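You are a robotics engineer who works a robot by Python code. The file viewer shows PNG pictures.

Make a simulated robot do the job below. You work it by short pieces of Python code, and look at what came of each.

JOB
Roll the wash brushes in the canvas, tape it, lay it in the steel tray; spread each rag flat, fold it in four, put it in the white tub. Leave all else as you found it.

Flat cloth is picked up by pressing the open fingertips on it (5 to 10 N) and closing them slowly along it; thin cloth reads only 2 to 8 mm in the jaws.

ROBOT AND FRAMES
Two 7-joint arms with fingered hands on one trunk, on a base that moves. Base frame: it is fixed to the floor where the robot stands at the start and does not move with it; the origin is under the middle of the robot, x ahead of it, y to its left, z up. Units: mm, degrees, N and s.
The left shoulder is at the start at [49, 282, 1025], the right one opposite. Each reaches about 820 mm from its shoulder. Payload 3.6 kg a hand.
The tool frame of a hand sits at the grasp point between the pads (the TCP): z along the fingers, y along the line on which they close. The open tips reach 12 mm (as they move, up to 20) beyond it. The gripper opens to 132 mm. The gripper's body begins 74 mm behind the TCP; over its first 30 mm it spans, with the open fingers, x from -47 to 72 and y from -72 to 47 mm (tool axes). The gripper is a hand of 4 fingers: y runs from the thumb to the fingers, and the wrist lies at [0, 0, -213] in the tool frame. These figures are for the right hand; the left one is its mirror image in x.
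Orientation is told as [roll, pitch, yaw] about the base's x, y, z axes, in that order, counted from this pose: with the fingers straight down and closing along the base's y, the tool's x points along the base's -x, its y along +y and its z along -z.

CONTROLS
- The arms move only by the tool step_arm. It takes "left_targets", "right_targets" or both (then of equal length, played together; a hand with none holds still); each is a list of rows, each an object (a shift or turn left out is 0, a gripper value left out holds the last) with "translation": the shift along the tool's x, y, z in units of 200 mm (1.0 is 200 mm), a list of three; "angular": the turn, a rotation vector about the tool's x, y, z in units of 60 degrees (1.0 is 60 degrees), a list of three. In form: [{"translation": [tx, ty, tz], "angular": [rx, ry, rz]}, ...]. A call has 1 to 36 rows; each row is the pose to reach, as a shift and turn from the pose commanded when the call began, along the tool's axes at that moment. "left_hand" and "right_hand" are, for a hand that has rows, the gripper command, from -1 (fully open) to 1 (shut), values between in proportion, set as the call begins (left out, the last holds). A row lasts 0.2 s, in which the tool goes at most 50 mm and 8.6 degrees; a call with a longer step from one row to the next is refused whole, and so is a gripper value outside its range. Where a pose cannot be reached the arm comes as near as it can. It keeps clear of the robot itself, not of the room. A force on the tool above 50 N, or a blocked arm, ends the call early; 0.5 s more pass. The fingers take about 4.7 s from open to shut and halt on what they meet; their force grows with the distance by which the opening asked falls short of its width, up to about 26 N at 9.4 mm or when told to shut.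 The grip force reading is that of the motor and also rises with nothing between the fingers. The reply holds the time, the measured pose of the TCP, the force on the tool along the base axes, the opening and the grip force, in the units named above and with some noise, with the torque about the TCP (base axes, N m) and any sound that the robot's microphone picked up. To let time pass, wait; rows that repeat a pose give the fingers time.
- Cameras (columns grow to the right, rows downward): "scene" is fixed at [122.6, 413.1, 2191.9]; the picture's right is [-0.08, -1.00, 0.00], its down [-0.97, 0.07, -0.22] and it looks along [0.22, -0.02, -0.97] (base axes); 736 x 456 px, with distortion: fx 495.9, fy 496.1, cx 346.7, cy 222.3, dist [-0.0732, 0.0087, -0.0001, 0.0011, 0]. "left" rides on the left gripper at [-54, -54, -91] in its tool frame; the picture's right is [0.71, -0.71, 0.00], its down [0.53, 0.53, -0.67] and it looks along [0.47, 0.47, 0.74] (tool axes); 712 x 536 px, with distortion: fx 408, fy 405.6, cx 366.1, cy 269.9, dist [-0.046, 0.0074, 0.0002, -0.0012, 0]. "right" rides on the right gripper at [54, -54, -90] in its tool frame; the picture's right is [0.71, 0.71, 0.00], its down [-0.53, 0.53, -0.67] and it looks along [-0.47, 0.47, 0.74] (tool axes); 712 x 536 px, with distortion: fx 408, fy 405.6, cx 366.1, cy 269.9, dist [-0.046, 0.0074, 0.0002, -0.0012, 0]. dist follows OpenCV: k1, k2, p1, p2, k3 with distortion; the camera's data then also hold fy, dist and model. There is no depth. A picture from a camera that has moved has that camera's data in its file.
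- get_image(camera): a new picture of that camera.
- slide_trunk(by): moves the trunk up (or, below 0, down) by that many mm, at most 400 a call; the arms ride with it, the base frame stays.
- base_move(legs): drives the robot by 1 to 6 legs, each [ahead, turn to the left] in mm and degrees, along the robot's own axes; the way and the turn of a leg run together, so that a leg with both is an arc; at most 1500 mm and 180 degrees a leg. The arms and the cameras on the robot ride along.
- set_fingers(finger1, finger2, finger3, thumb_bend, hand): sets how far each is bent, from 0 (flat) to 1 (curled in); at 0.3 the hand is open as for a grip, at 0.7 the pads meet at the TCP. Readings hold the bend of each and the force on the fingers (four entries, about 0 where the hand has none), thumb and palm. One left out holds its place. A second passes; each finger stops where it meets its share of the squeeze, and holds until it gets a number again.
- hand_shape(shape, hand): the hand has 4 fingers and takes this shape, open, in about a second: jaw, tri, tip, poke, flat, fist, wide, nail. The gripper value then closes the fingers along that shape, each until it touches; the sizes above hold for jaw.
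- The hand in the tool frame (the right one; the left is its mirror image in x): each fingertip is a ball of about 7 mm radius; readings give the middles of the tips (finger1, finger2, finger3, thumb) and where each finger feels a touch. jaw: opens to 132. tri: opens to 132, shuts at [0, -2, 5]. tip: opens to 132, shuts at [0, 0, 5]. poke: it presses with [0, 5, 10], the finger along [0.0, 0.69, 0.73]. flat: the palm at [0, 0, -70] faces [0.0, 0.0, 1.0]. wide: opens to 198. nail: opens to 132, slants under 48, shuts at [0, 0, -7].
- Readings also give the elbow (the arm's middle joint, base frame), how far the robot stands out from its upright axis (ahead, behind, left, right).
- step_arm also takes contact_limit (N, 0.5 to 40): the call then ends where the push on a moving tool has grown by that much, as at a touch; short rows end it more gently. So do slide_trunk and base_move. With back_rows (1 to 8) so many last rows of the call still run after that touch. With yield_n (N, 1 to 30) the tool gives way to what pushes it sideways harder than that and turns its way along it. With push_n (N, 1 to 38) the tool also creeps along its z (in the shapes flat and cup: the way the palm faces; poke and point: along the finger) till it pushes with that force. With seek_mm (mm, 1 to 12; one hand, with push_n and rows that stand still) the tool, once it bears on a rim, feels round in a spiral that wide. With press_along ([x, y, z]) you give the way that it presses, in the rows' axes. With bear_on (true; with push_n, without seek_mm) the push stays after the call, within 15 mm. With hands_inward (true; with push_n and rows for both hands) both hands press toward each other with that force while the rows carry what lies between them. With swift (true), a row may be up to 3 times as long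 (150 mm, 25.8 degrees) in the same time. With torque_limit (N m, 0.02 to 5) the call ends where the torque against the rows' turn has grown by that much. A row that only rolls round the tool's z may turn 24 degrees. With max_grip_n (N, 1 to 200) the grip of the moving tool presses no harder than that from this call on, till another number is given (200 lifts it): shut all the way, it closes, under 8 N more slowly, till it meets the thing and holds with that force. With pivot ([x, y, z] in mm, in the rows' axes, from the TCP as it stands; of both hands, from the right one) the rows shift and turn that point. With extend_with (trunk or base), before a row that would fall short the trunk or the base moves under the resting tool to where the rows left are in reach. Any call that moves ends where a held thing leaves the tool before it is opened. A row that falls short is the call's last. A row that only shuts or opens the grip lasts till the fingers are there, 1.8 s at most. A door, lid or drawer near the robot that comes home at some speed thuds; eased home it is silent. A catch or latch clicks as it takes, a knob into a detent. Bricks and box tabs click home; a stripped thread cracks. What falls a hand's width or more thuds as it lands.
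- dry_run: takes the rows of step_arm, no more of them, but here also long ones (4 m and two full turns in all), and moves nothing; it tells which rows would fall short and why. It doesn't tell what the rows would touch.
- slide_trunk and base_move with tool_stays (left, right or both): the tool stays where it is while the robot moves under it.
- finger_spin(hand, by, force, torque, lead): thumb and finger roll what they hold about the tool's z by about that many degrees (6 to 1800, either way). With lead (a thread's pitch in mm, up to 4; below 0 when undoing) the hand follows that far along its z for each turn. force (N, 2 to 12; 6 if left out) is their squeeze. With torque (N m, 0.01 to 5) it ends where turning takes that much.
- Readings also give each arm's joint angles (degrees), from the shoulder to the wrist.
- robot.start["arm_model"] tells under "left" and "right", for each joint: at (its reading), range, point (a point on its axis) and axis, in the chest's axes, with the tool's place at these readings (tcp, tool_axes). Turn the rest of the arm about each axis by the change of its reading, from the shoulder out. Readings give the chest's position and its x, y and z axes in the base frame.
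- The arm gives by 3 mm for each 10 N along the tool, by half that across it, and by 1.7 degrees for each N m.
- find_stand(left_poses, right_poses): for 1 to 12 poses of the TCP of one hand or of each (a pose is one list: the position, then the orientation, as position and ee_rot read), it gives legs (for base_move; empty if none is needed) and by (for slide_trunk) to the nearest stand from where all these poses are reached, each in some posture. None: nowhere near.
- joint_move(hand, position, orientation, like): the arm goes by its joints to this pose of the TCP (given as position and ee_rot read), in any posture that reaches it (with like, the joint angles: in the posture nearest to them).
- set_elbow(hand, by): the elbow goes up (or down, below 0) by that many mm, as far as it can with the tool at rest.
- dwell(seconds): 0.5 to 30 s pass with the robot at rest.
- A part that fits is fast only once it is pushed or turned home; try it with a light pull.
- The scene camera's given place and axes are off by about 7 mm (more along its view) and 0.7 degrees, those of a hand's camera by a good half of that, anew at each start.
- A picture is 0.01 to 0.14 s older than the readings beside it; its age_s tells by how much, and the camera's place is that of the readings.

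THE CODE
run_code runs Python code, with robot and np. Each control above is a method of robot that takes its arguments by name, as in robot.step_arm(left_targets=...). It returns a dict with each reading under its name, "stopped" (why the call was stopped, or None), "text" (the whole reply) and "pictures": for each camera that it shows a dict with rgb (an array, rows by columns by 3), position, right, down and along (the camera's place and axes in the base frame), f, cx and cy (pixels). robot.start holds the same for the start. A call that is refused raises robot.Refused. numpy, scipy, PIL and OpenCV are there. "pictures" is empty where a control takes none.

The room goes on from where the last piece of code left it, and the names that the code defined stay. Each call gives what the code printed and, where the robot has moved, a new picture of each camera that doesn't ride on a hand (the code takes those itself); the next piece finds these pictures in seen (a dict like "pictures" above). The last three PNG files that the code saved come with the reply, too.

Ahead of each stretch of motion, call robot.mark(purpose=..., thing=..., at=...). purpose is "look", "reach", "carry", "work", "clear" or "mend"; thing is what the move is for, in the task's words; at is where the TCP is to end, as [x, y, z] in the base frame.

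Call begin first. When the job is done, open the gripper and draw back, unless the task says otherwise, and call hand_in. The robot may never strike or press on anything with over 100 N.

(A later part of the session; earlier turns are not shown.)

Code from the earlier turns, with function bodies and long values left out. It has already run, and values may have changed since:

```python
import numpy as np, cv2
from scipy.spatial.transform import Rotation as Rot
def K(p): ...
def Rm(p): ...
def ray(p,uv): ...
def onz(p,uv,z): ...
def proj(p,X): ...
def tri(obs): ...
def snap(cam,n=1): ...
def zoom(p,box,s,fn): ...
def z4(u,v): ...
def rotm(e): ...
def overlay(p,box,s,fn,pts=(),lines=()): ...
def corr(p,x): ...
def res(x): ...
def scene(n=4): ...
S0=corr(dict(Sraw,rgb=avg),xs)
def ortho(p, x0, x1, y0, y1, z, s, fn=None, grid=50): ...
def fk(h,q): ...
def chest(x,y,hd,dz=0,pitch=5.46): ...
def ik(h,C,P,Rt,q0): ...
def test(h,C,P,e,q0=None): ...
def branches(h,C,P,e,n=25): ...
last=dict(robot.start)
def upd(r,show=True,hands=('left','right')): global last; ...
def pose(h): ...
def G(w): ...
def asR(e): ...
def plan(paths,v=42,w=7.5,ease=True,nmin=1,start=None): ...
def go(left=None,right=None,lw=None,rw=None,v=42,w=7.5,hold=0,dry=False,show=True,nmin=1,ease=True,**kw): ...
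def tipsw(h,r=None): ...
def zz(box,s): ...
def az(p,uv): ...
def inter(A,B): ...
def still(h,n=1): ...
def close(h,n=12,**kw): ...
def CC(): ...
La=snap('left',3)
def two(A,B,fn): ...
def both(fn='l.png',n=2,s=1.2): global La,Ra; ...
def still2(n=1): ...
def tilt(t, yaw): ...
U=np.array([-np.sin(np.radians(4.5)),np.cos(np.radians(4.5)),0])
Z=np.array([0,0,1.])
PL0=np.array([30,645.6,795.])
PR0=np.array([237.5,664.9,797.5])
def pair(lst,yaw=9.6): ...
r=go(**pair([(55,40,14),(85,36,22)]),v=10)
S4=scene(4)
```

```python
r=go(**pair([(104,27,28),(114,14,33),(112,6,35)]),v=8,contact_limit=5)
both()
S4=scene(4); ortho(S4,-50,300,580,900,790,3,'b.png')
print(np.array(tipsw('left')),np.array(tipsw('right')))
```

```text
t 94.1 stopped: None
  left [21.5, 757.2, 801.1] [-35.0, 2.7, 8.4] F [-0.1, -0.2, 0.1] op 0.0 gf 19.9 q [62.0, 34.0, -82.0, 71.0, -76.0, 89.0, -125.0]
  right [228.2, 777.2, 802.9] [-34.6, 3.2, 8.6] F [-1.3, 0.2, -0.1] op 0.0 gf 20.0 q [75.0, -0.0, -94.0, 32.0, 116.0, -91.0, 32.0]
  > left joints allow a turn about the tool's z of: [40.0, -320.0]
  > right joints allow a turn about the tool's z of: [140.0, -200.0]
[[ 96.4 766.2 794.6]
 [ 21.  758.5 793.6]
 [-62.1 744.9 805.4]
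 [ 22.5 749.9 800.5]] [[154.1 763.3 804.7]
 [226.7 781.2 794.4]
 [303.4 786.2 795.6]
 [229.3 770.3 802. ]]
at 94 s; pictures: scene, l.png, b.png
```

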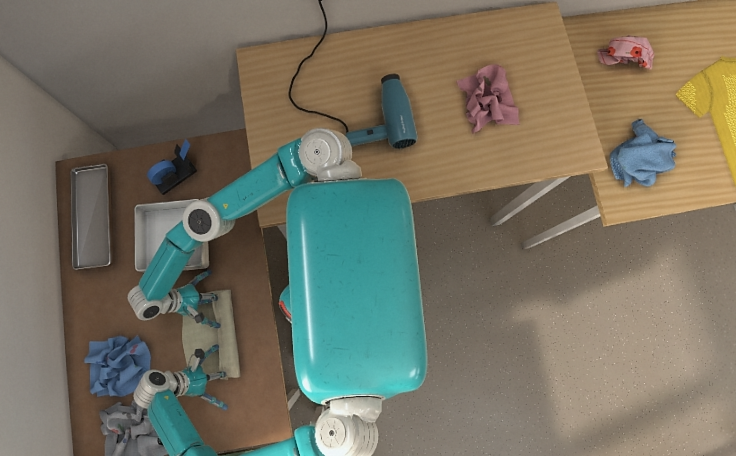

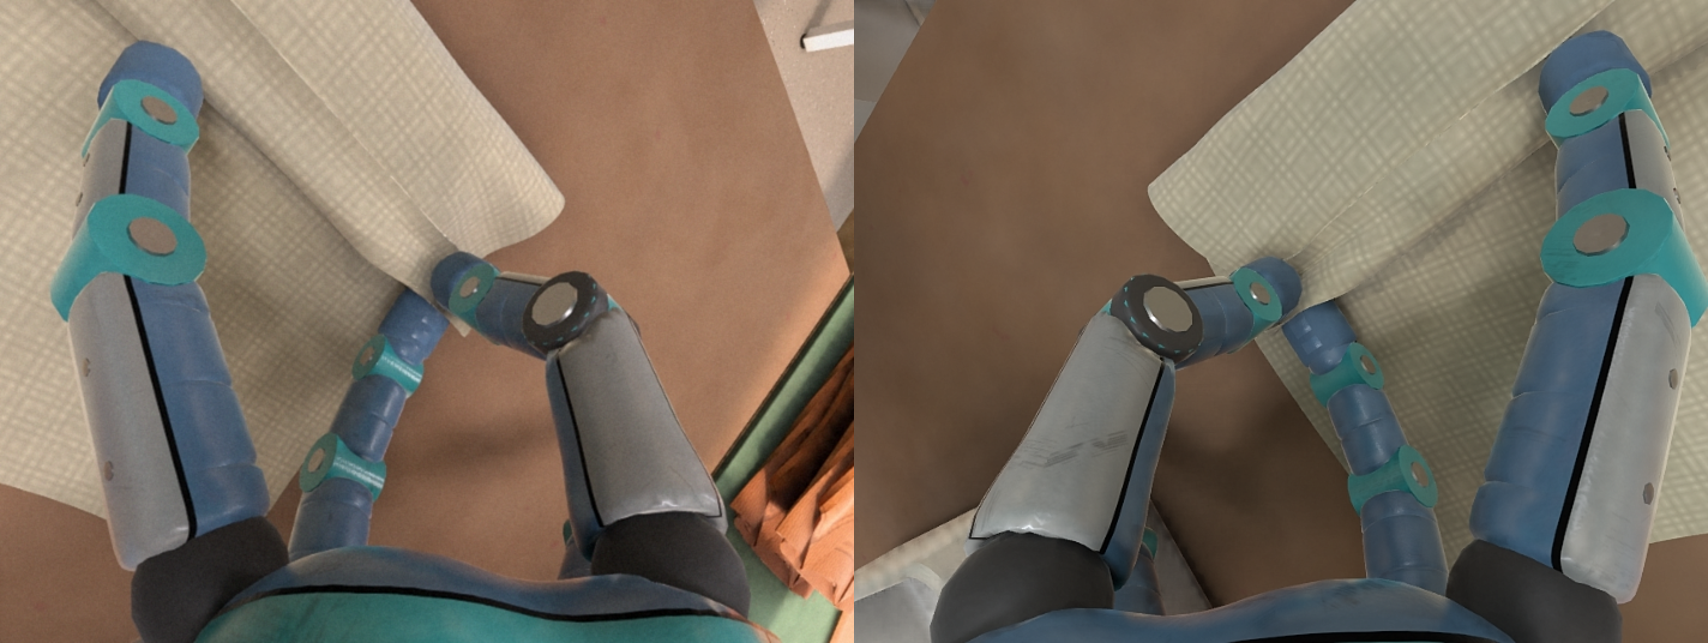

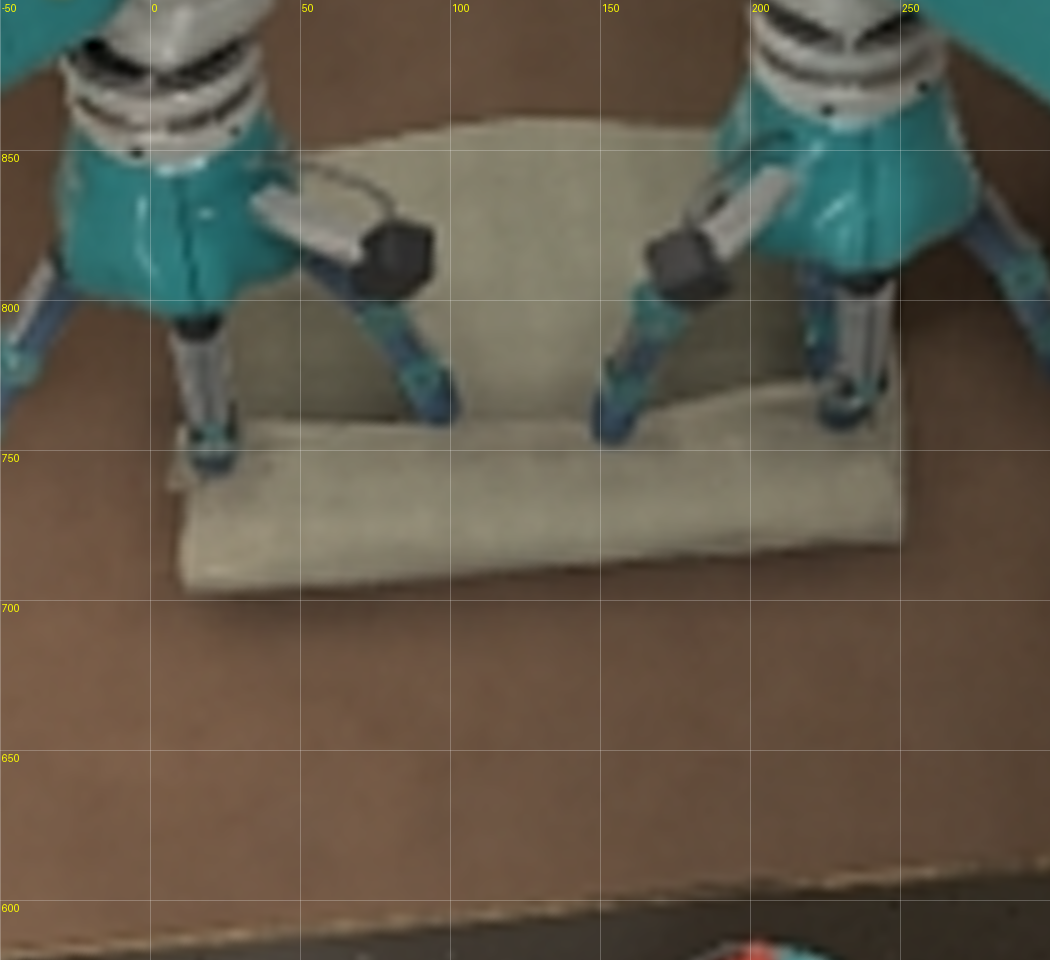

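```python
r=go(**pair([(104,3,35)]),v=4,contact_limit=4)
both('a.png')
robot.mark(purpose='clear',thing='canvas edge',at=[20,765,835])
r=go(**pair([(105,5,35),(107,7,33)]),lw=12,rw=12,nmin=4)
r=go(**pair([(113,18,25),(115,45,8)]),v=12)
both()
S4=scene(4); ortho(S4,-50,300,580,900,790,3,'b.png')
```

```text
t 96.0 stopped: None
  left [22.2, 749.7, 798.2] [-34.8, 2.7, 8.5] F [0.0, 0.0, 0.2] op 0.0 gf 20.0 q [62.0, 34.0, -82.0, 73.0, -77.0, 88.0, -124.0]
  right [229.5, 768.2, 800.5] [-34.7, 2.7, 8.6] F [-1.3, 0.3, 0.2] op 0.0 gf 19.9 q [74.0, 2.0, -94.0, 37.0, 115.0, -90.0, 35.0]
  > left joints allow a turn about the tool's z of: [50.0, -320.0]
  > right joints allow a turn about the tool's z of: [140.0, -210.0]
t 97.3 stopped: None
  left [22.5, 750.9, 801.7] [-33.2, 2.8, 9.0] F [-0.2, -0.2, -0.1] op 12.2 gf 0.1 q [62.0, 36.0, -82.0, 75.0, -78.0, 86.0, -122.0]
  right [229.7, 771.1, 804.1] [-33.2, 2.7, 8.9] F [-1.6, -0.5, -0.5] op 12.2 gf 0.1 q [75.0, 4.0, -94.0, 40.0, 114.0, -88.0, 37.0]
  > left joints allow a turn about the tool's z of: [50.0, -320.0]
  > right joints allow a turn about the tool's z of: [140.0, -210.0]
t 98.8 stopped: None
  left [20.6, 760.3, 840.6] [-7.6, 0.8, 9.5] F [-0.2, 0.0, -0.2] op 11.5 gf 0.0 q [66.0, 48.0, -84.0, 105.0, -99.0, 75.0, -99.0]
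  right [228.5, 779.9, 843.0] [-7.7, 0.7, 9.5] F [-0.2, 0.2, -0.2] op 12.2 gf 0.0 q [87.0, 19.0, -100.0, 82.0, 99.0, -64.0, 66.0]
  > left joints allow a turn about the tool's z of: [70.0, -290.0]
  > right joints allow a turn about the tool's z of: [110.0, -230.0]
at 99 s; pictures: scene, a.png, l.png, b.png
```

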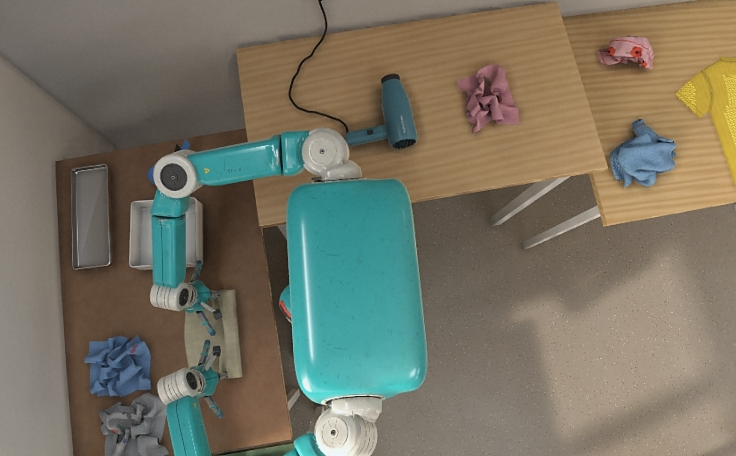

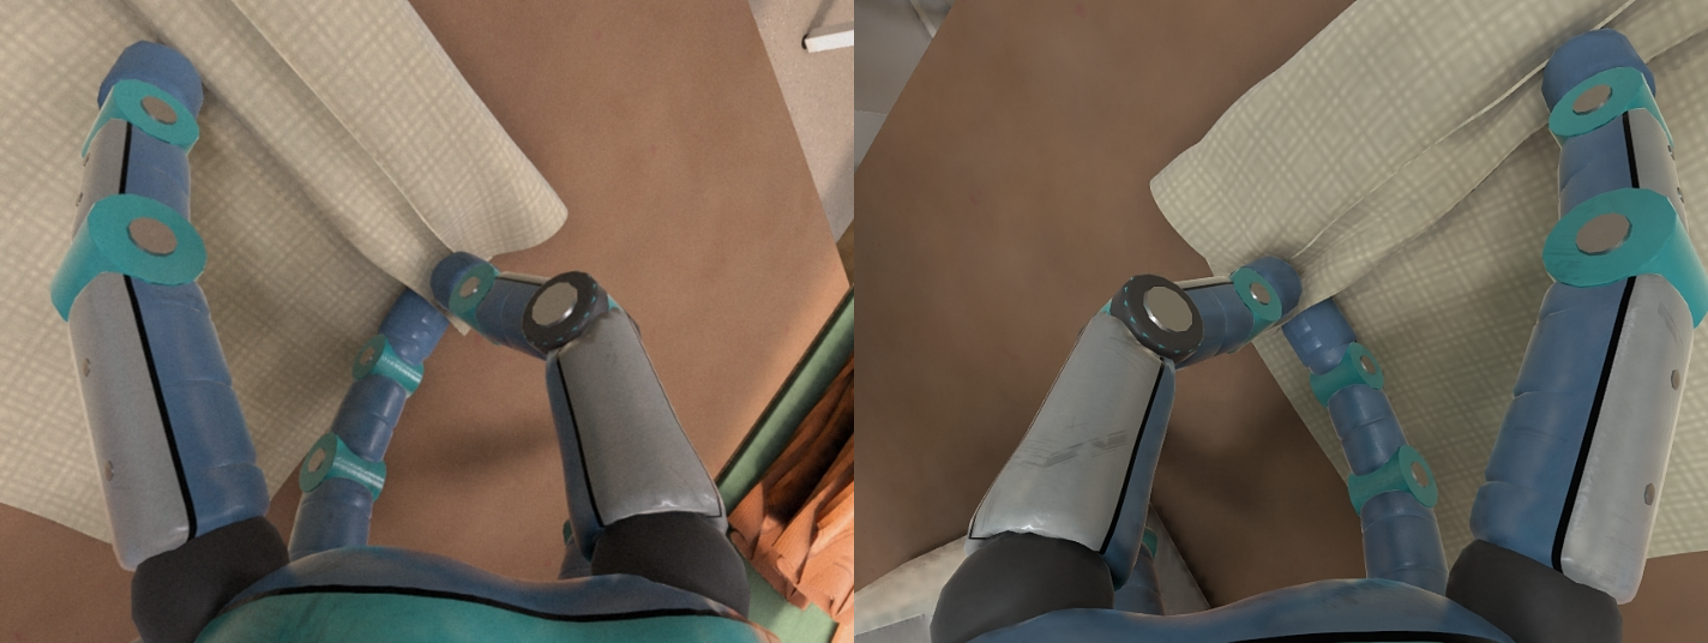

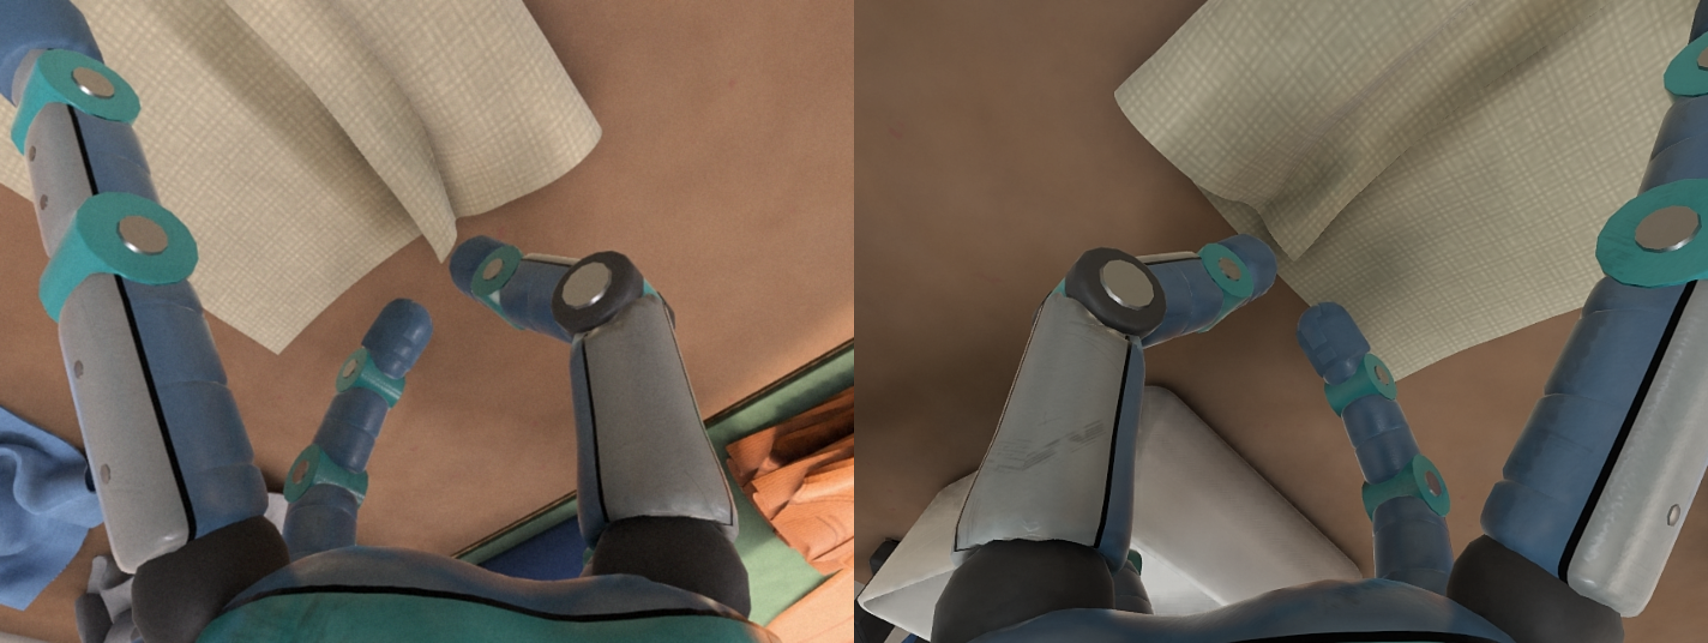

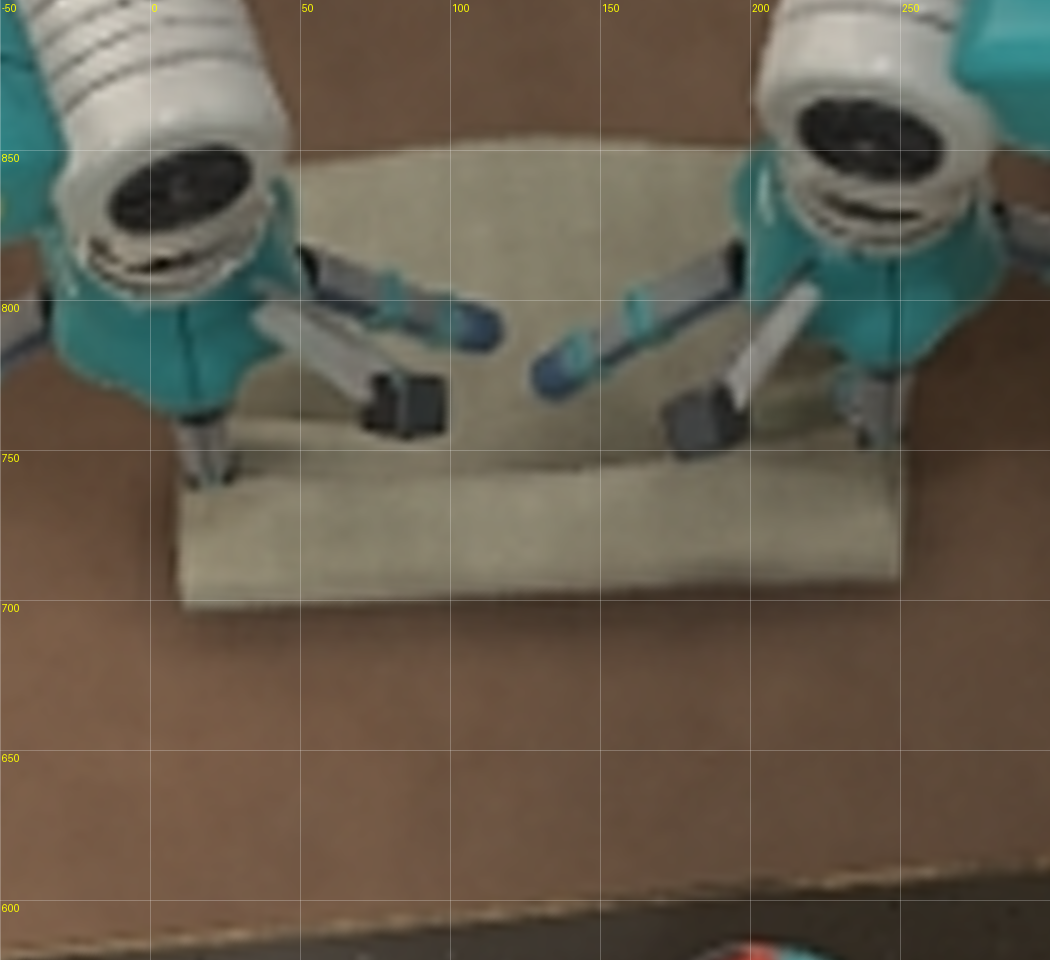

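```python
S4=scene(6)
two(ortho(S0,250,600,700,1050,858,2.2),ortho(S4,250,600,700,1050,858,2.2),'b.png')
q=np.array(last['left_joint angles'])
for dz in(0,-100):
    C=CC(); C=(C[0]+[0,0,dz],C[1]); print('dz',dz)
    for y,t in[(724,0),(700,30),(680,50),(670,60),(670,70),(720,60)]:
        qq,err,el=ik('left',C,np.array([134,y,805.]),tilt(t,4.5),q); print(y,t,round(err,1),qq.round(),el.round())
```

```text
dz 0
724 0 0.0 [  66.   28.  -88.  103. -115.   76.  -84.] [-143.  706. 1100.]
700 30 0.0 [  63.   24.  -82.   83.  -84.   82. -109.] [-128.  699. 1079.]
680 50 0.0 [  58.   17.  -77.   64.  -72.   96. -121.] [ -98.  686. 1047.]
670 60 0.0 [  56.   12.  -75.   53.  -69.  104. -126.] [ -75.  676. 1032.]
670 70 0.0 [  57.    3.  -78.   31.  -63.  113. -137.] [ -25.  670. 1030.]
720 60 0.0 [  63.   -3.  -73.   14.  -75.  113. -147.] [  18.  674. 1055.]
dz -100
724 0 0.0 [  76.   33.  -82.  113. -103.   82.  -80.] [-152.  722. 1064.]
700 30 0.0 [  71.   31.  -77.   94.  -75.   88. -101.] [-146.  717. 1035.]
680 50 0.0 [  65.   25.  -74.   80.  -63.   98. -109.] [-129.  707.  998.]
670 60 0.0 [  62.   22.  -73.   73.  -58.  104. -112.] [-117.  700.  978.]
670 70 0.0 [  60.   18.  -71.   63.  -55.  112. -115.] [-96. 693. 959.]
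720 60 0.0 [  65.   16.  -70.   55.  -62.  112. -120.] [-79. 707. 985.]
at 99 s; pictures: b.png
```

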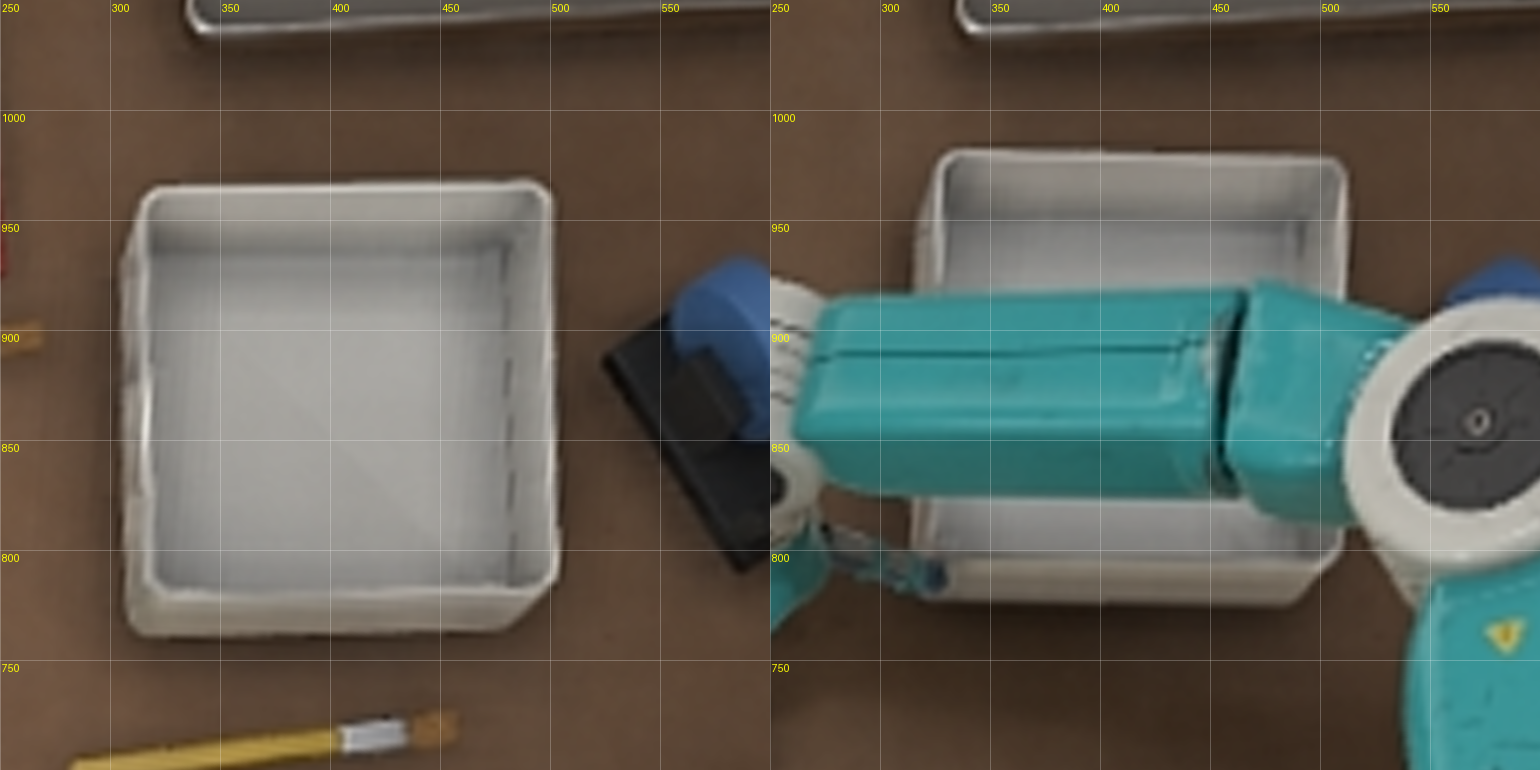

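```python
robot.mark(purpose='reach',thing='canvas bundle with the brushes',at=[134,724,794])
r=go(left=[([30,752,850],[0,0,7]),([90,730,850],[0,0,4]),([134,724,835],[0,0,3])],right=[([228,755,880],[0,0,8]),([320,725,905],[0,0,5]),([370,720,905],[0,0,5])],lw=52,v=30)
both()
S4=scene(4); ortho(S4,-50,300,580,900,790,3,'b.png')
ortho(La,0,260,660,860,790,5,'c.png',10)
```

```text
t 101.5 stopped: None
  left [133.8, 724.3, 834.4] [-0.3, 0.1, 3.3] F [-0.1, -0.4, 0.3] op 51.8 gf 0.1 q [70.0, 30.0, -87.0, 107.0, -111.0, 77.0, -84.0]
  right [369.8, 720.2, 904.7] [-0.5, -0.2, 5.2] F [-0.3, 0.2, -0.2] op 12.2 gf 0.1 q [95.0, 49.0, -108.0, 123.0, 84.0, -58.0, 87.0]
  > left joints allow a turn about the tool's z of: [90.0, -280.0]
  > right joints allow a turn about the tool's z of: [80.0, -260.0]
at 101 s; pictures: scene, l.png, b.png, c.png
```

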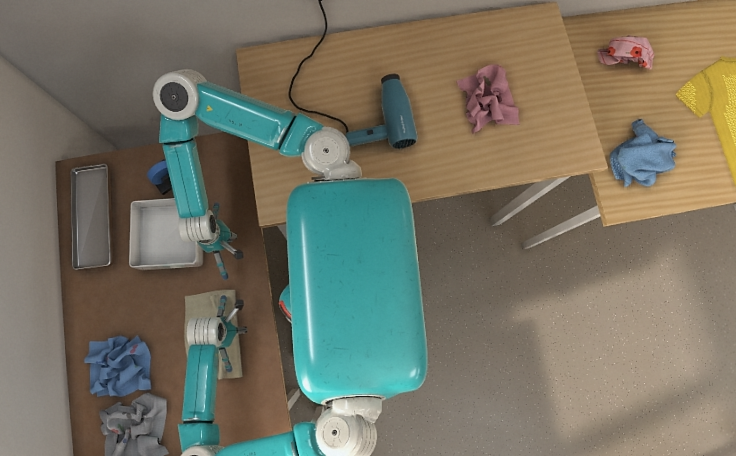

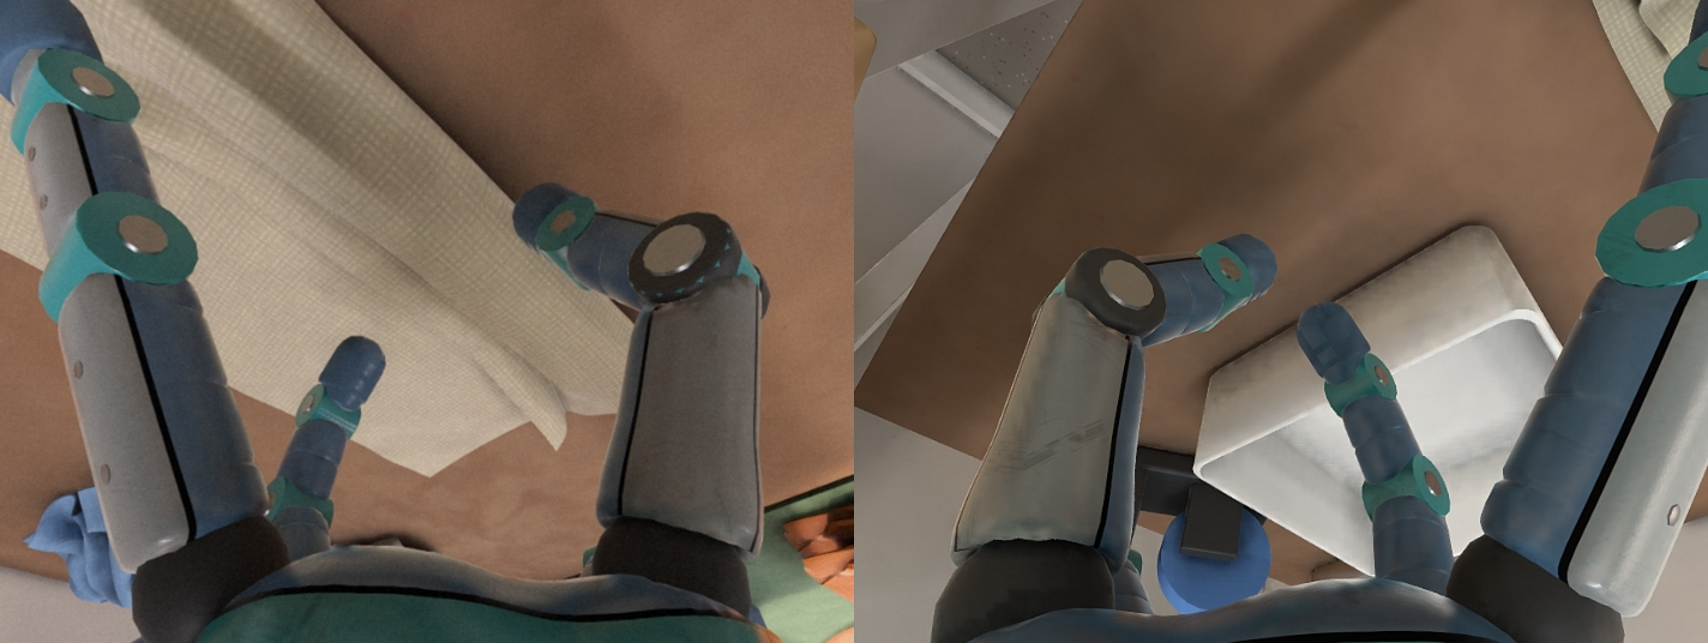

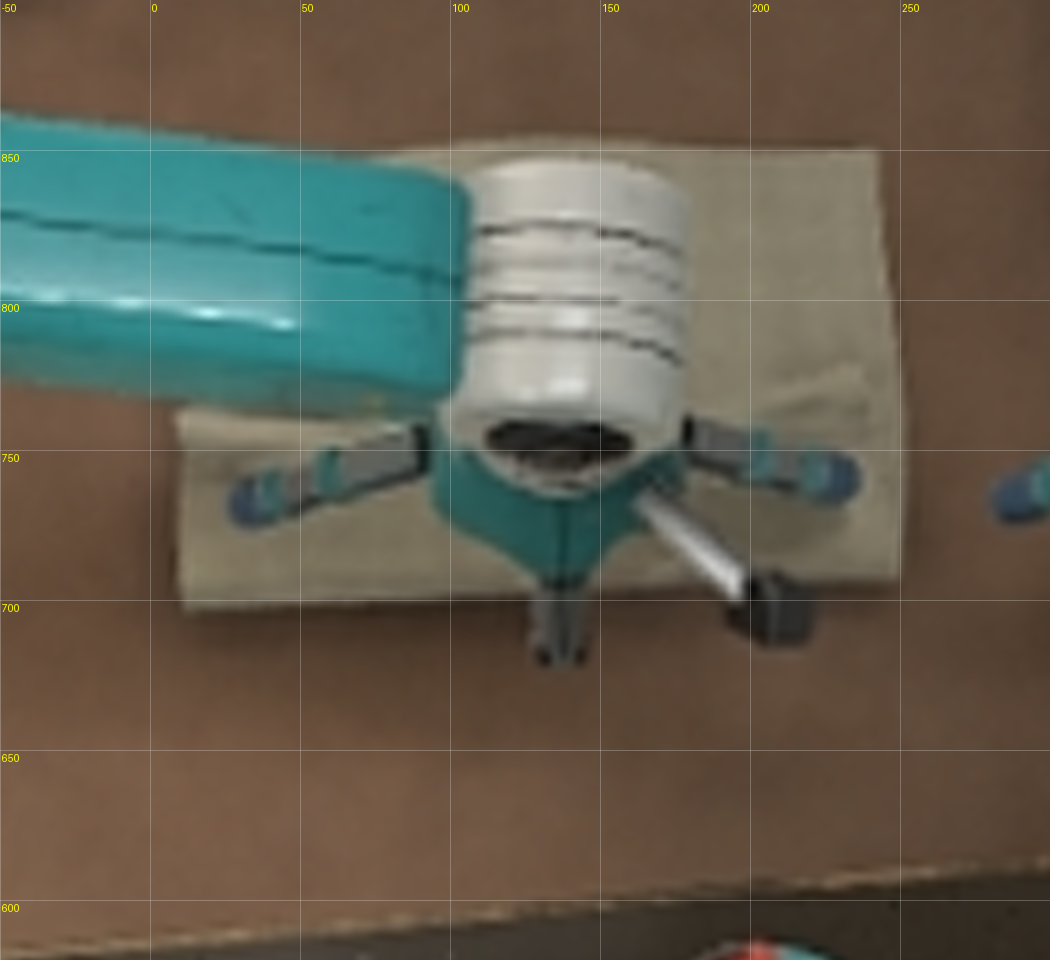

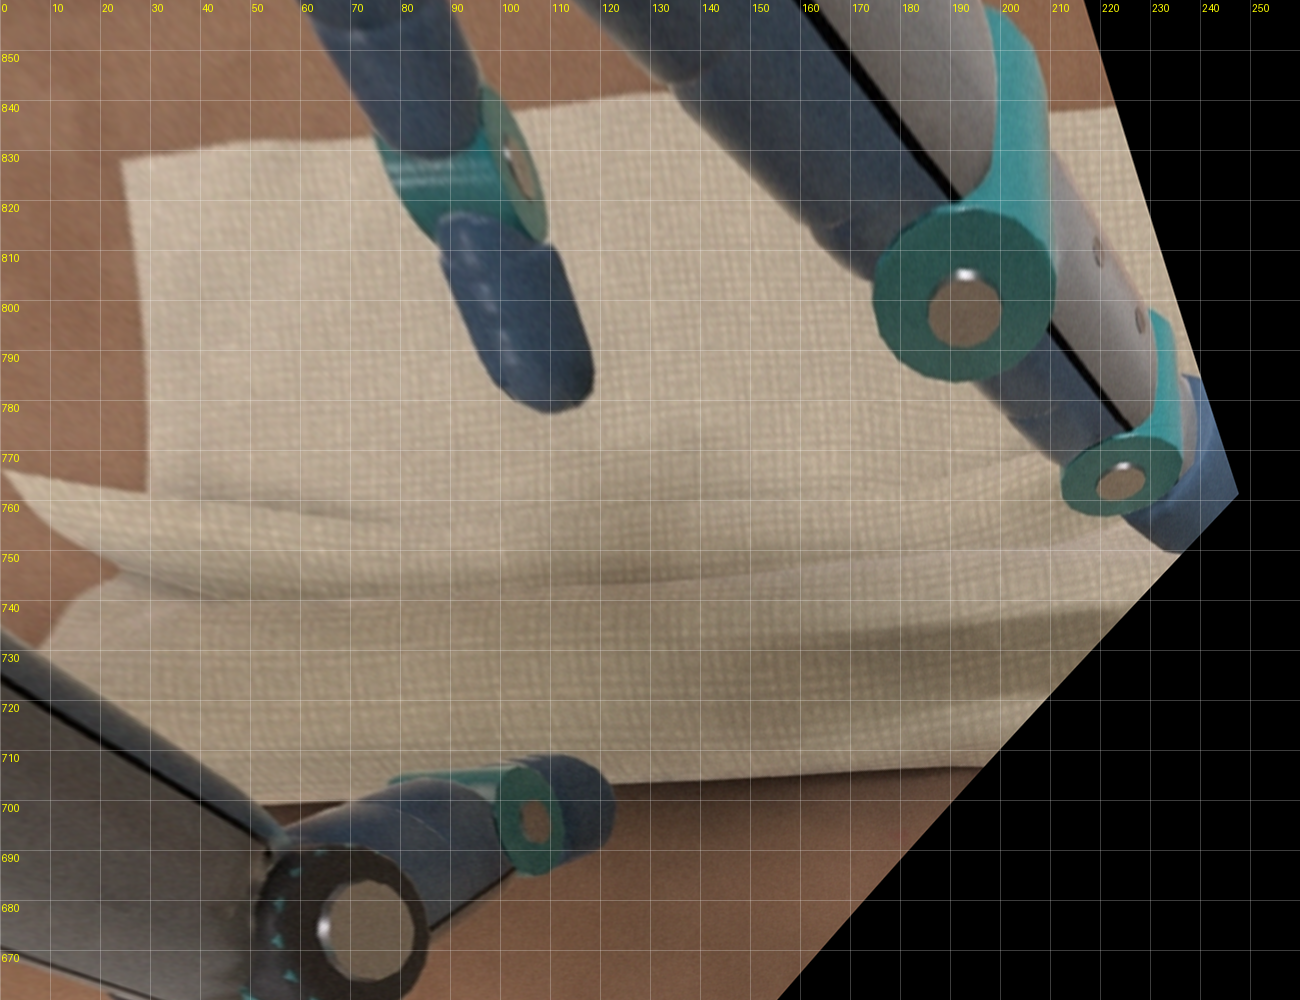

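```python
r=go(left=[([134,723,805],[0,0,2.8]),([134,723,792.5],)],v=10,contact_limit=7)
print(r['left_finger forces'],r['left_fingertips'])
r=close('left',14); print(r['left_finger forces'],r['left_fingertips'])
La=snap('left',2);overlay(La,(0,0,712,536),1.6,'l.png',tipsw('left'))
```

```text
t 103.7 stopped: None
  left [135.6, 723.3, 794.7] [0.2, -0.3, 2.8] F [0.1, -0.6, 5.9] op 51.8 gf 0.1 q [66.0, 28.0, -90.0, 102.0, -115.0, 73.0, -85.0]
  > left joints allow a turn about the tool's z of: [90.0, -300.0]
[0.5, 0.1, 0.0, 0.0, 0.0, 0.0] [[-93.0, 0.5, -7.4], [0.7, 34.3, 5.3], [96.9, -0.1, -12.0], [0.3, -32.9, 6.8]]
t 105.7 stopped: None
  left [135.1, 723.2, 794.2] [0.2, 0.0, 2.8] F [0.5, -0.8, 5.0] op 19.6 gf 14.0 q [66.0, 28.0, -90.0, 102.0, -115.0, 74.0, -85.0]
  > left joints allow a turn about the tool's z of: [90.0, -300.0]
[1.4, 2.9, 0.3, 0.1, 3.1, 0.0] [[-93.4, -0.9, -7.5], [0.2, 19.6, 5.6], [96.2, -0.5, -9.3], [-0.4, -16.8, 5.4]]
at 106 s; pictures: scene, l.png
```

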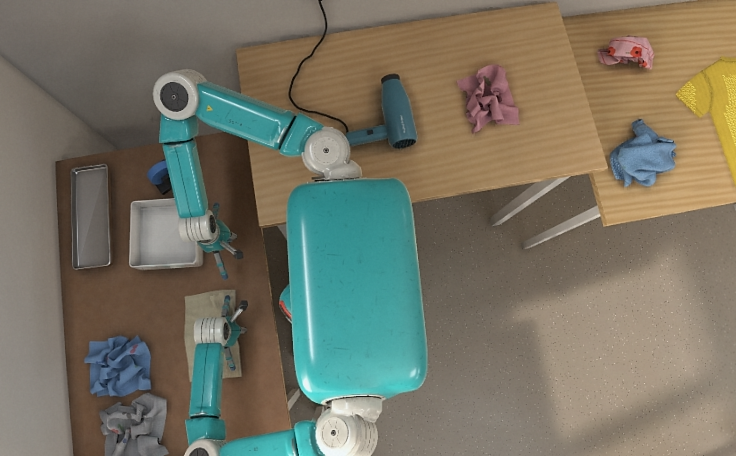

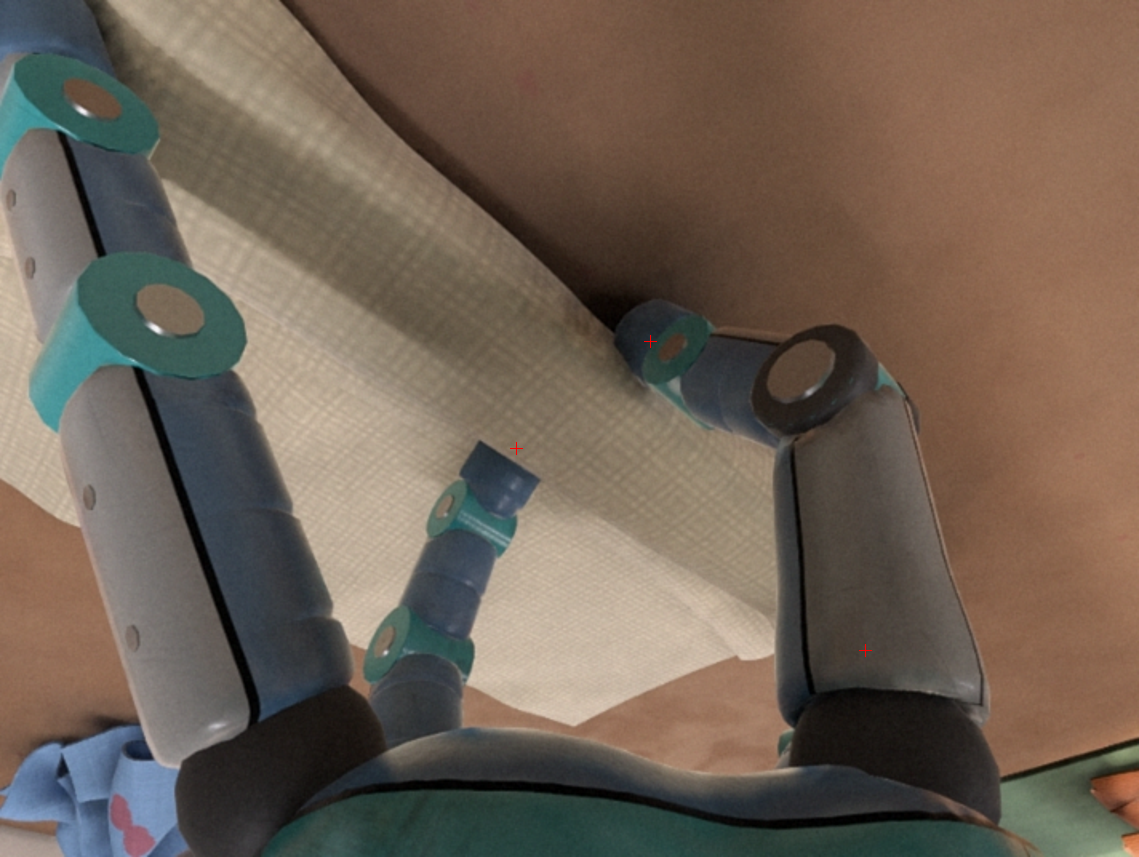

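```python
def tiltx(t,yaw):
    ax=np.array([np.cos(np.radians(yaw)),np.sin(np.radians(yaw)),0])
    return Rot.from_rotvec(-ax*np.radians(t)).as_matrix()@rotm([0,0,yaw])
def byball(x,y,z,t,yaw,off):
    Rr=tiltx(t,yaw); return (np.array([x,y,z])-Rr@np.array(off),Rr)
off=[0,19.6,5.6]
robot.mark(purpose='work',thing='roll the brushes in the canvas',at=[136,695,813])
ws=[byball(134.5,735,792,15,2.8,off),byball(135.5,718,793,35,2.8,off),byball(136.5,700,796,57,2.8,off)]
go(left=ws,dry=True)
r=go(left=ws,v=10,w=5,contact_limit=9); print(r['left_finger forces'])
La=snap('left',2);overlay(La,(0,0,712,536),1.6,'l.png',tipsw('left'))
S4=scene(4); ortho(S4,-50,300,580,900,790,3,'b.png')
```

```text
rows 9 every row is in reach
left fingertips at the last pose, as now bent (base frame): [[229.0, 704.0, 818.0], [135.0, 700.0, 794.0], [39.0, 697.0, 819.0], [136.0, 680.0, 825.0]]
t 109.0 stopped: None
  left [135.5, 694.1, 814.5] [-57.0, -0.3, 2.8] F [-0.9, 0.2, -0.4] op 19.2 gf 13.9 q [61.0, 11.0, -79.0, 49.0, -66.0, 103.0, -130.0]
  > left joints allow a turn about the tool's z of: [40.0, -320.0]
[2.6, 6.7, 1.0, 0.0, 1.5, 0.0]
at 110 s; pictures: scene, l.png, b.png
```

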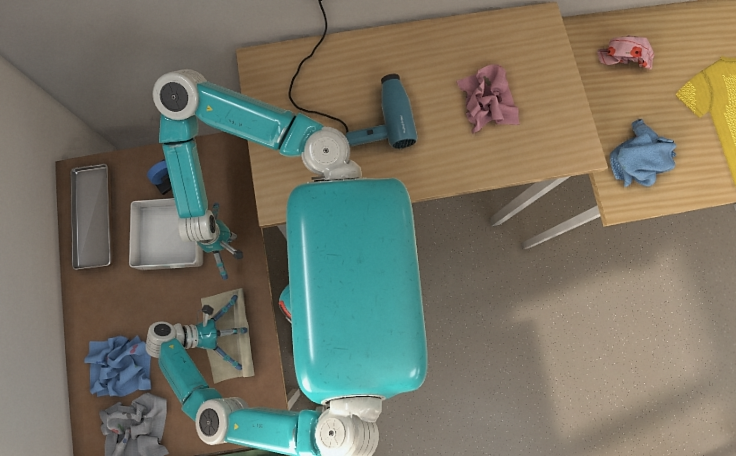

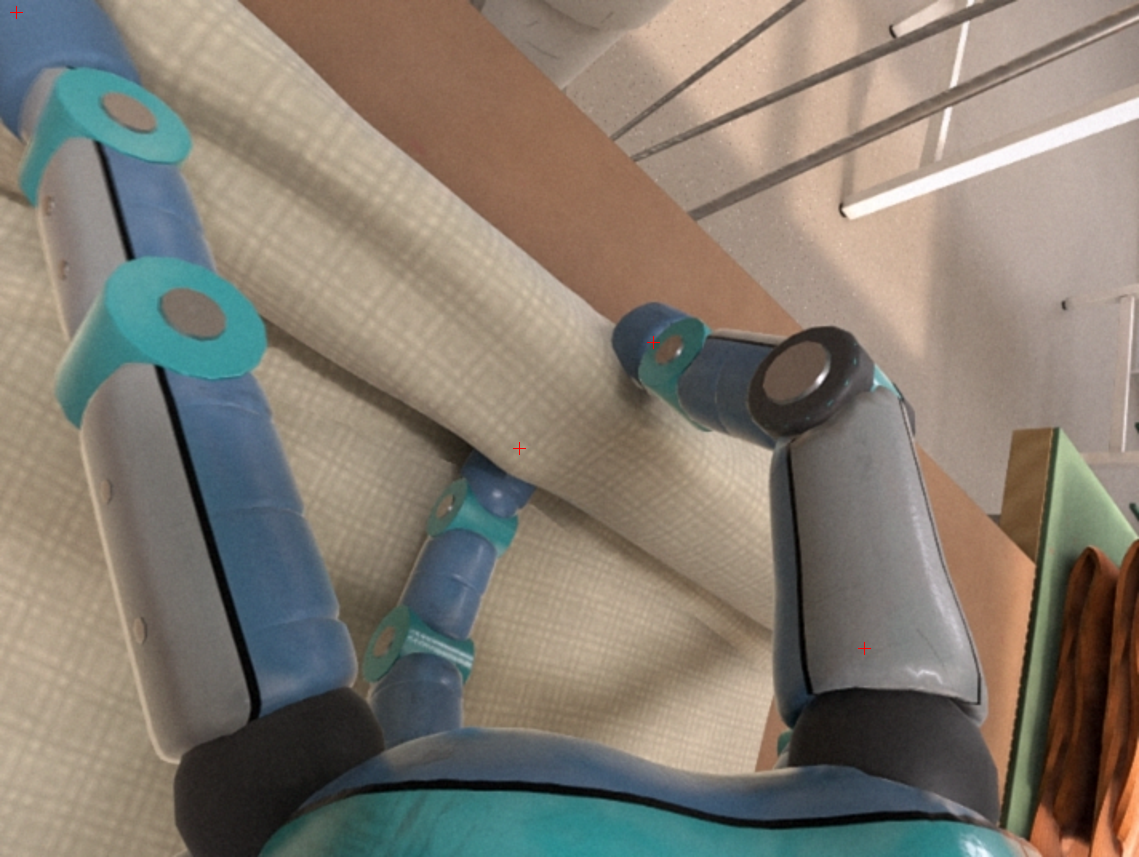

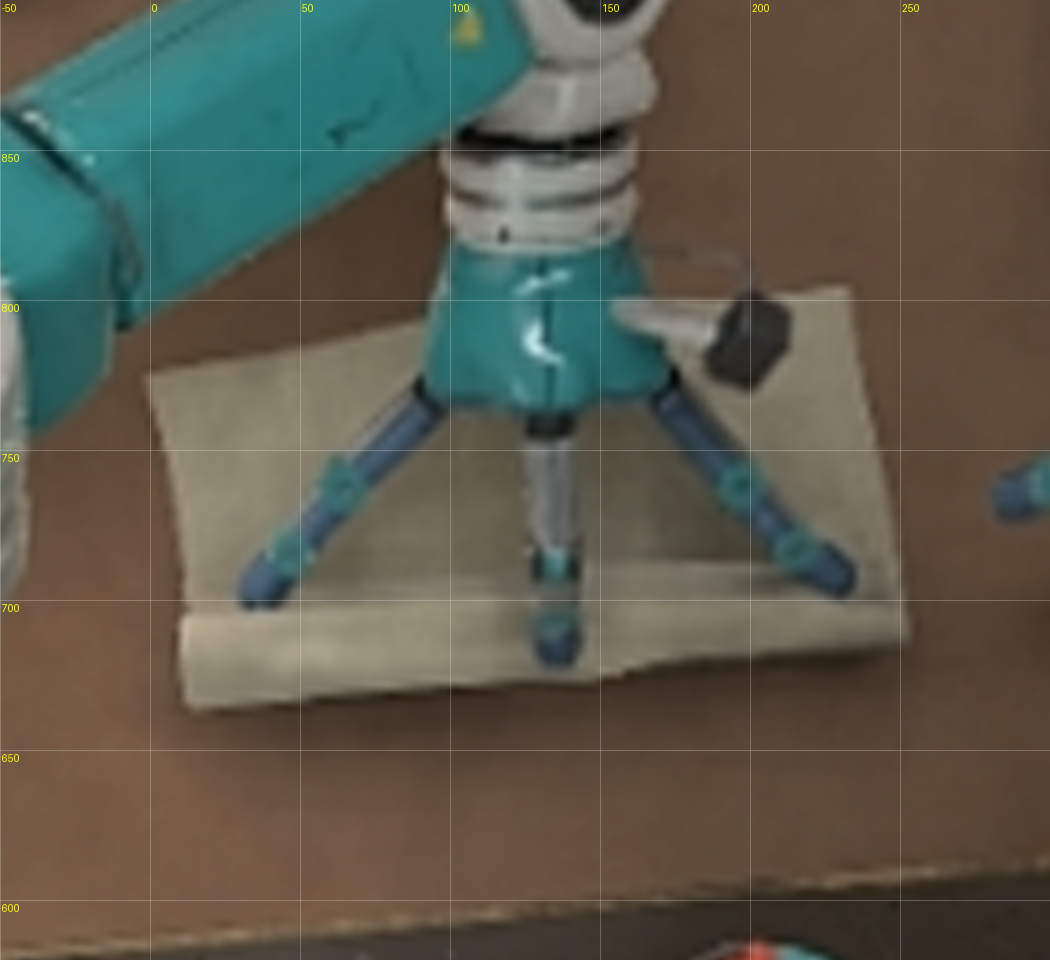

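```python
def offw(w): return [0,w/2+7,5]
ws=[byball(136.5,704,795,55,3,offw(30)),byball(136,712,795,48,3.5,offw(42))]
r=go(left=ws,lw=46,nmin=5)
La=snap('left',2);overlay(La,(0,0,712,536),1.2,'a.png',tipsw('left'))
ws=[byball(135,716,797,25,4,offw(46)),byball(135,716,800,0,4.5,offw(46))]
r=go(left=ws,w=7)
La=snap('left',2);overlay(La,(0,0,712,536),1.6,'l.png',tipsw('left'))
S4=scene(4); two(ortho(S4,-50,300,580,850,795,2.5),ortho(La,0,260,620,820,795,3.3,None,10),'b.png')
print(np.array(tipsw('left')))
```

```text
t 113.6 stopped: None
  left [137.5, 697.3, 818.8] [-47.9, 0.2, 3.1] F [-0.2, 0.0, -0.2] op 48.3 gf 0.1 q [62.0, 17.0, -80.0, 63.0, -70.0, 95.0, -122.0]
  > left joints allow a turn about the tool's z of: [50.0, -320.0]
t 115.6 stopped: None
  left [137.4, 685.8, 804.9] [-0.1, 0.2, 5.0] F [-0.5, -0.3, 0.1] op 47.9 gf 0.1 q [67.0, 28.0, -92.0, 110.0, -116.0, 75.0, -75.0]
  > left joints allow a turn about the tool's z of: [110.0, -280.0]
[[231.4 694.3 812.4]
 [134.3 715.6 799.7]
 [ 41.8 678.3 815. ]
 [139.  656.8 799.6]]
at 116 s; pictures: scene, a.png, l.png, b.png
```

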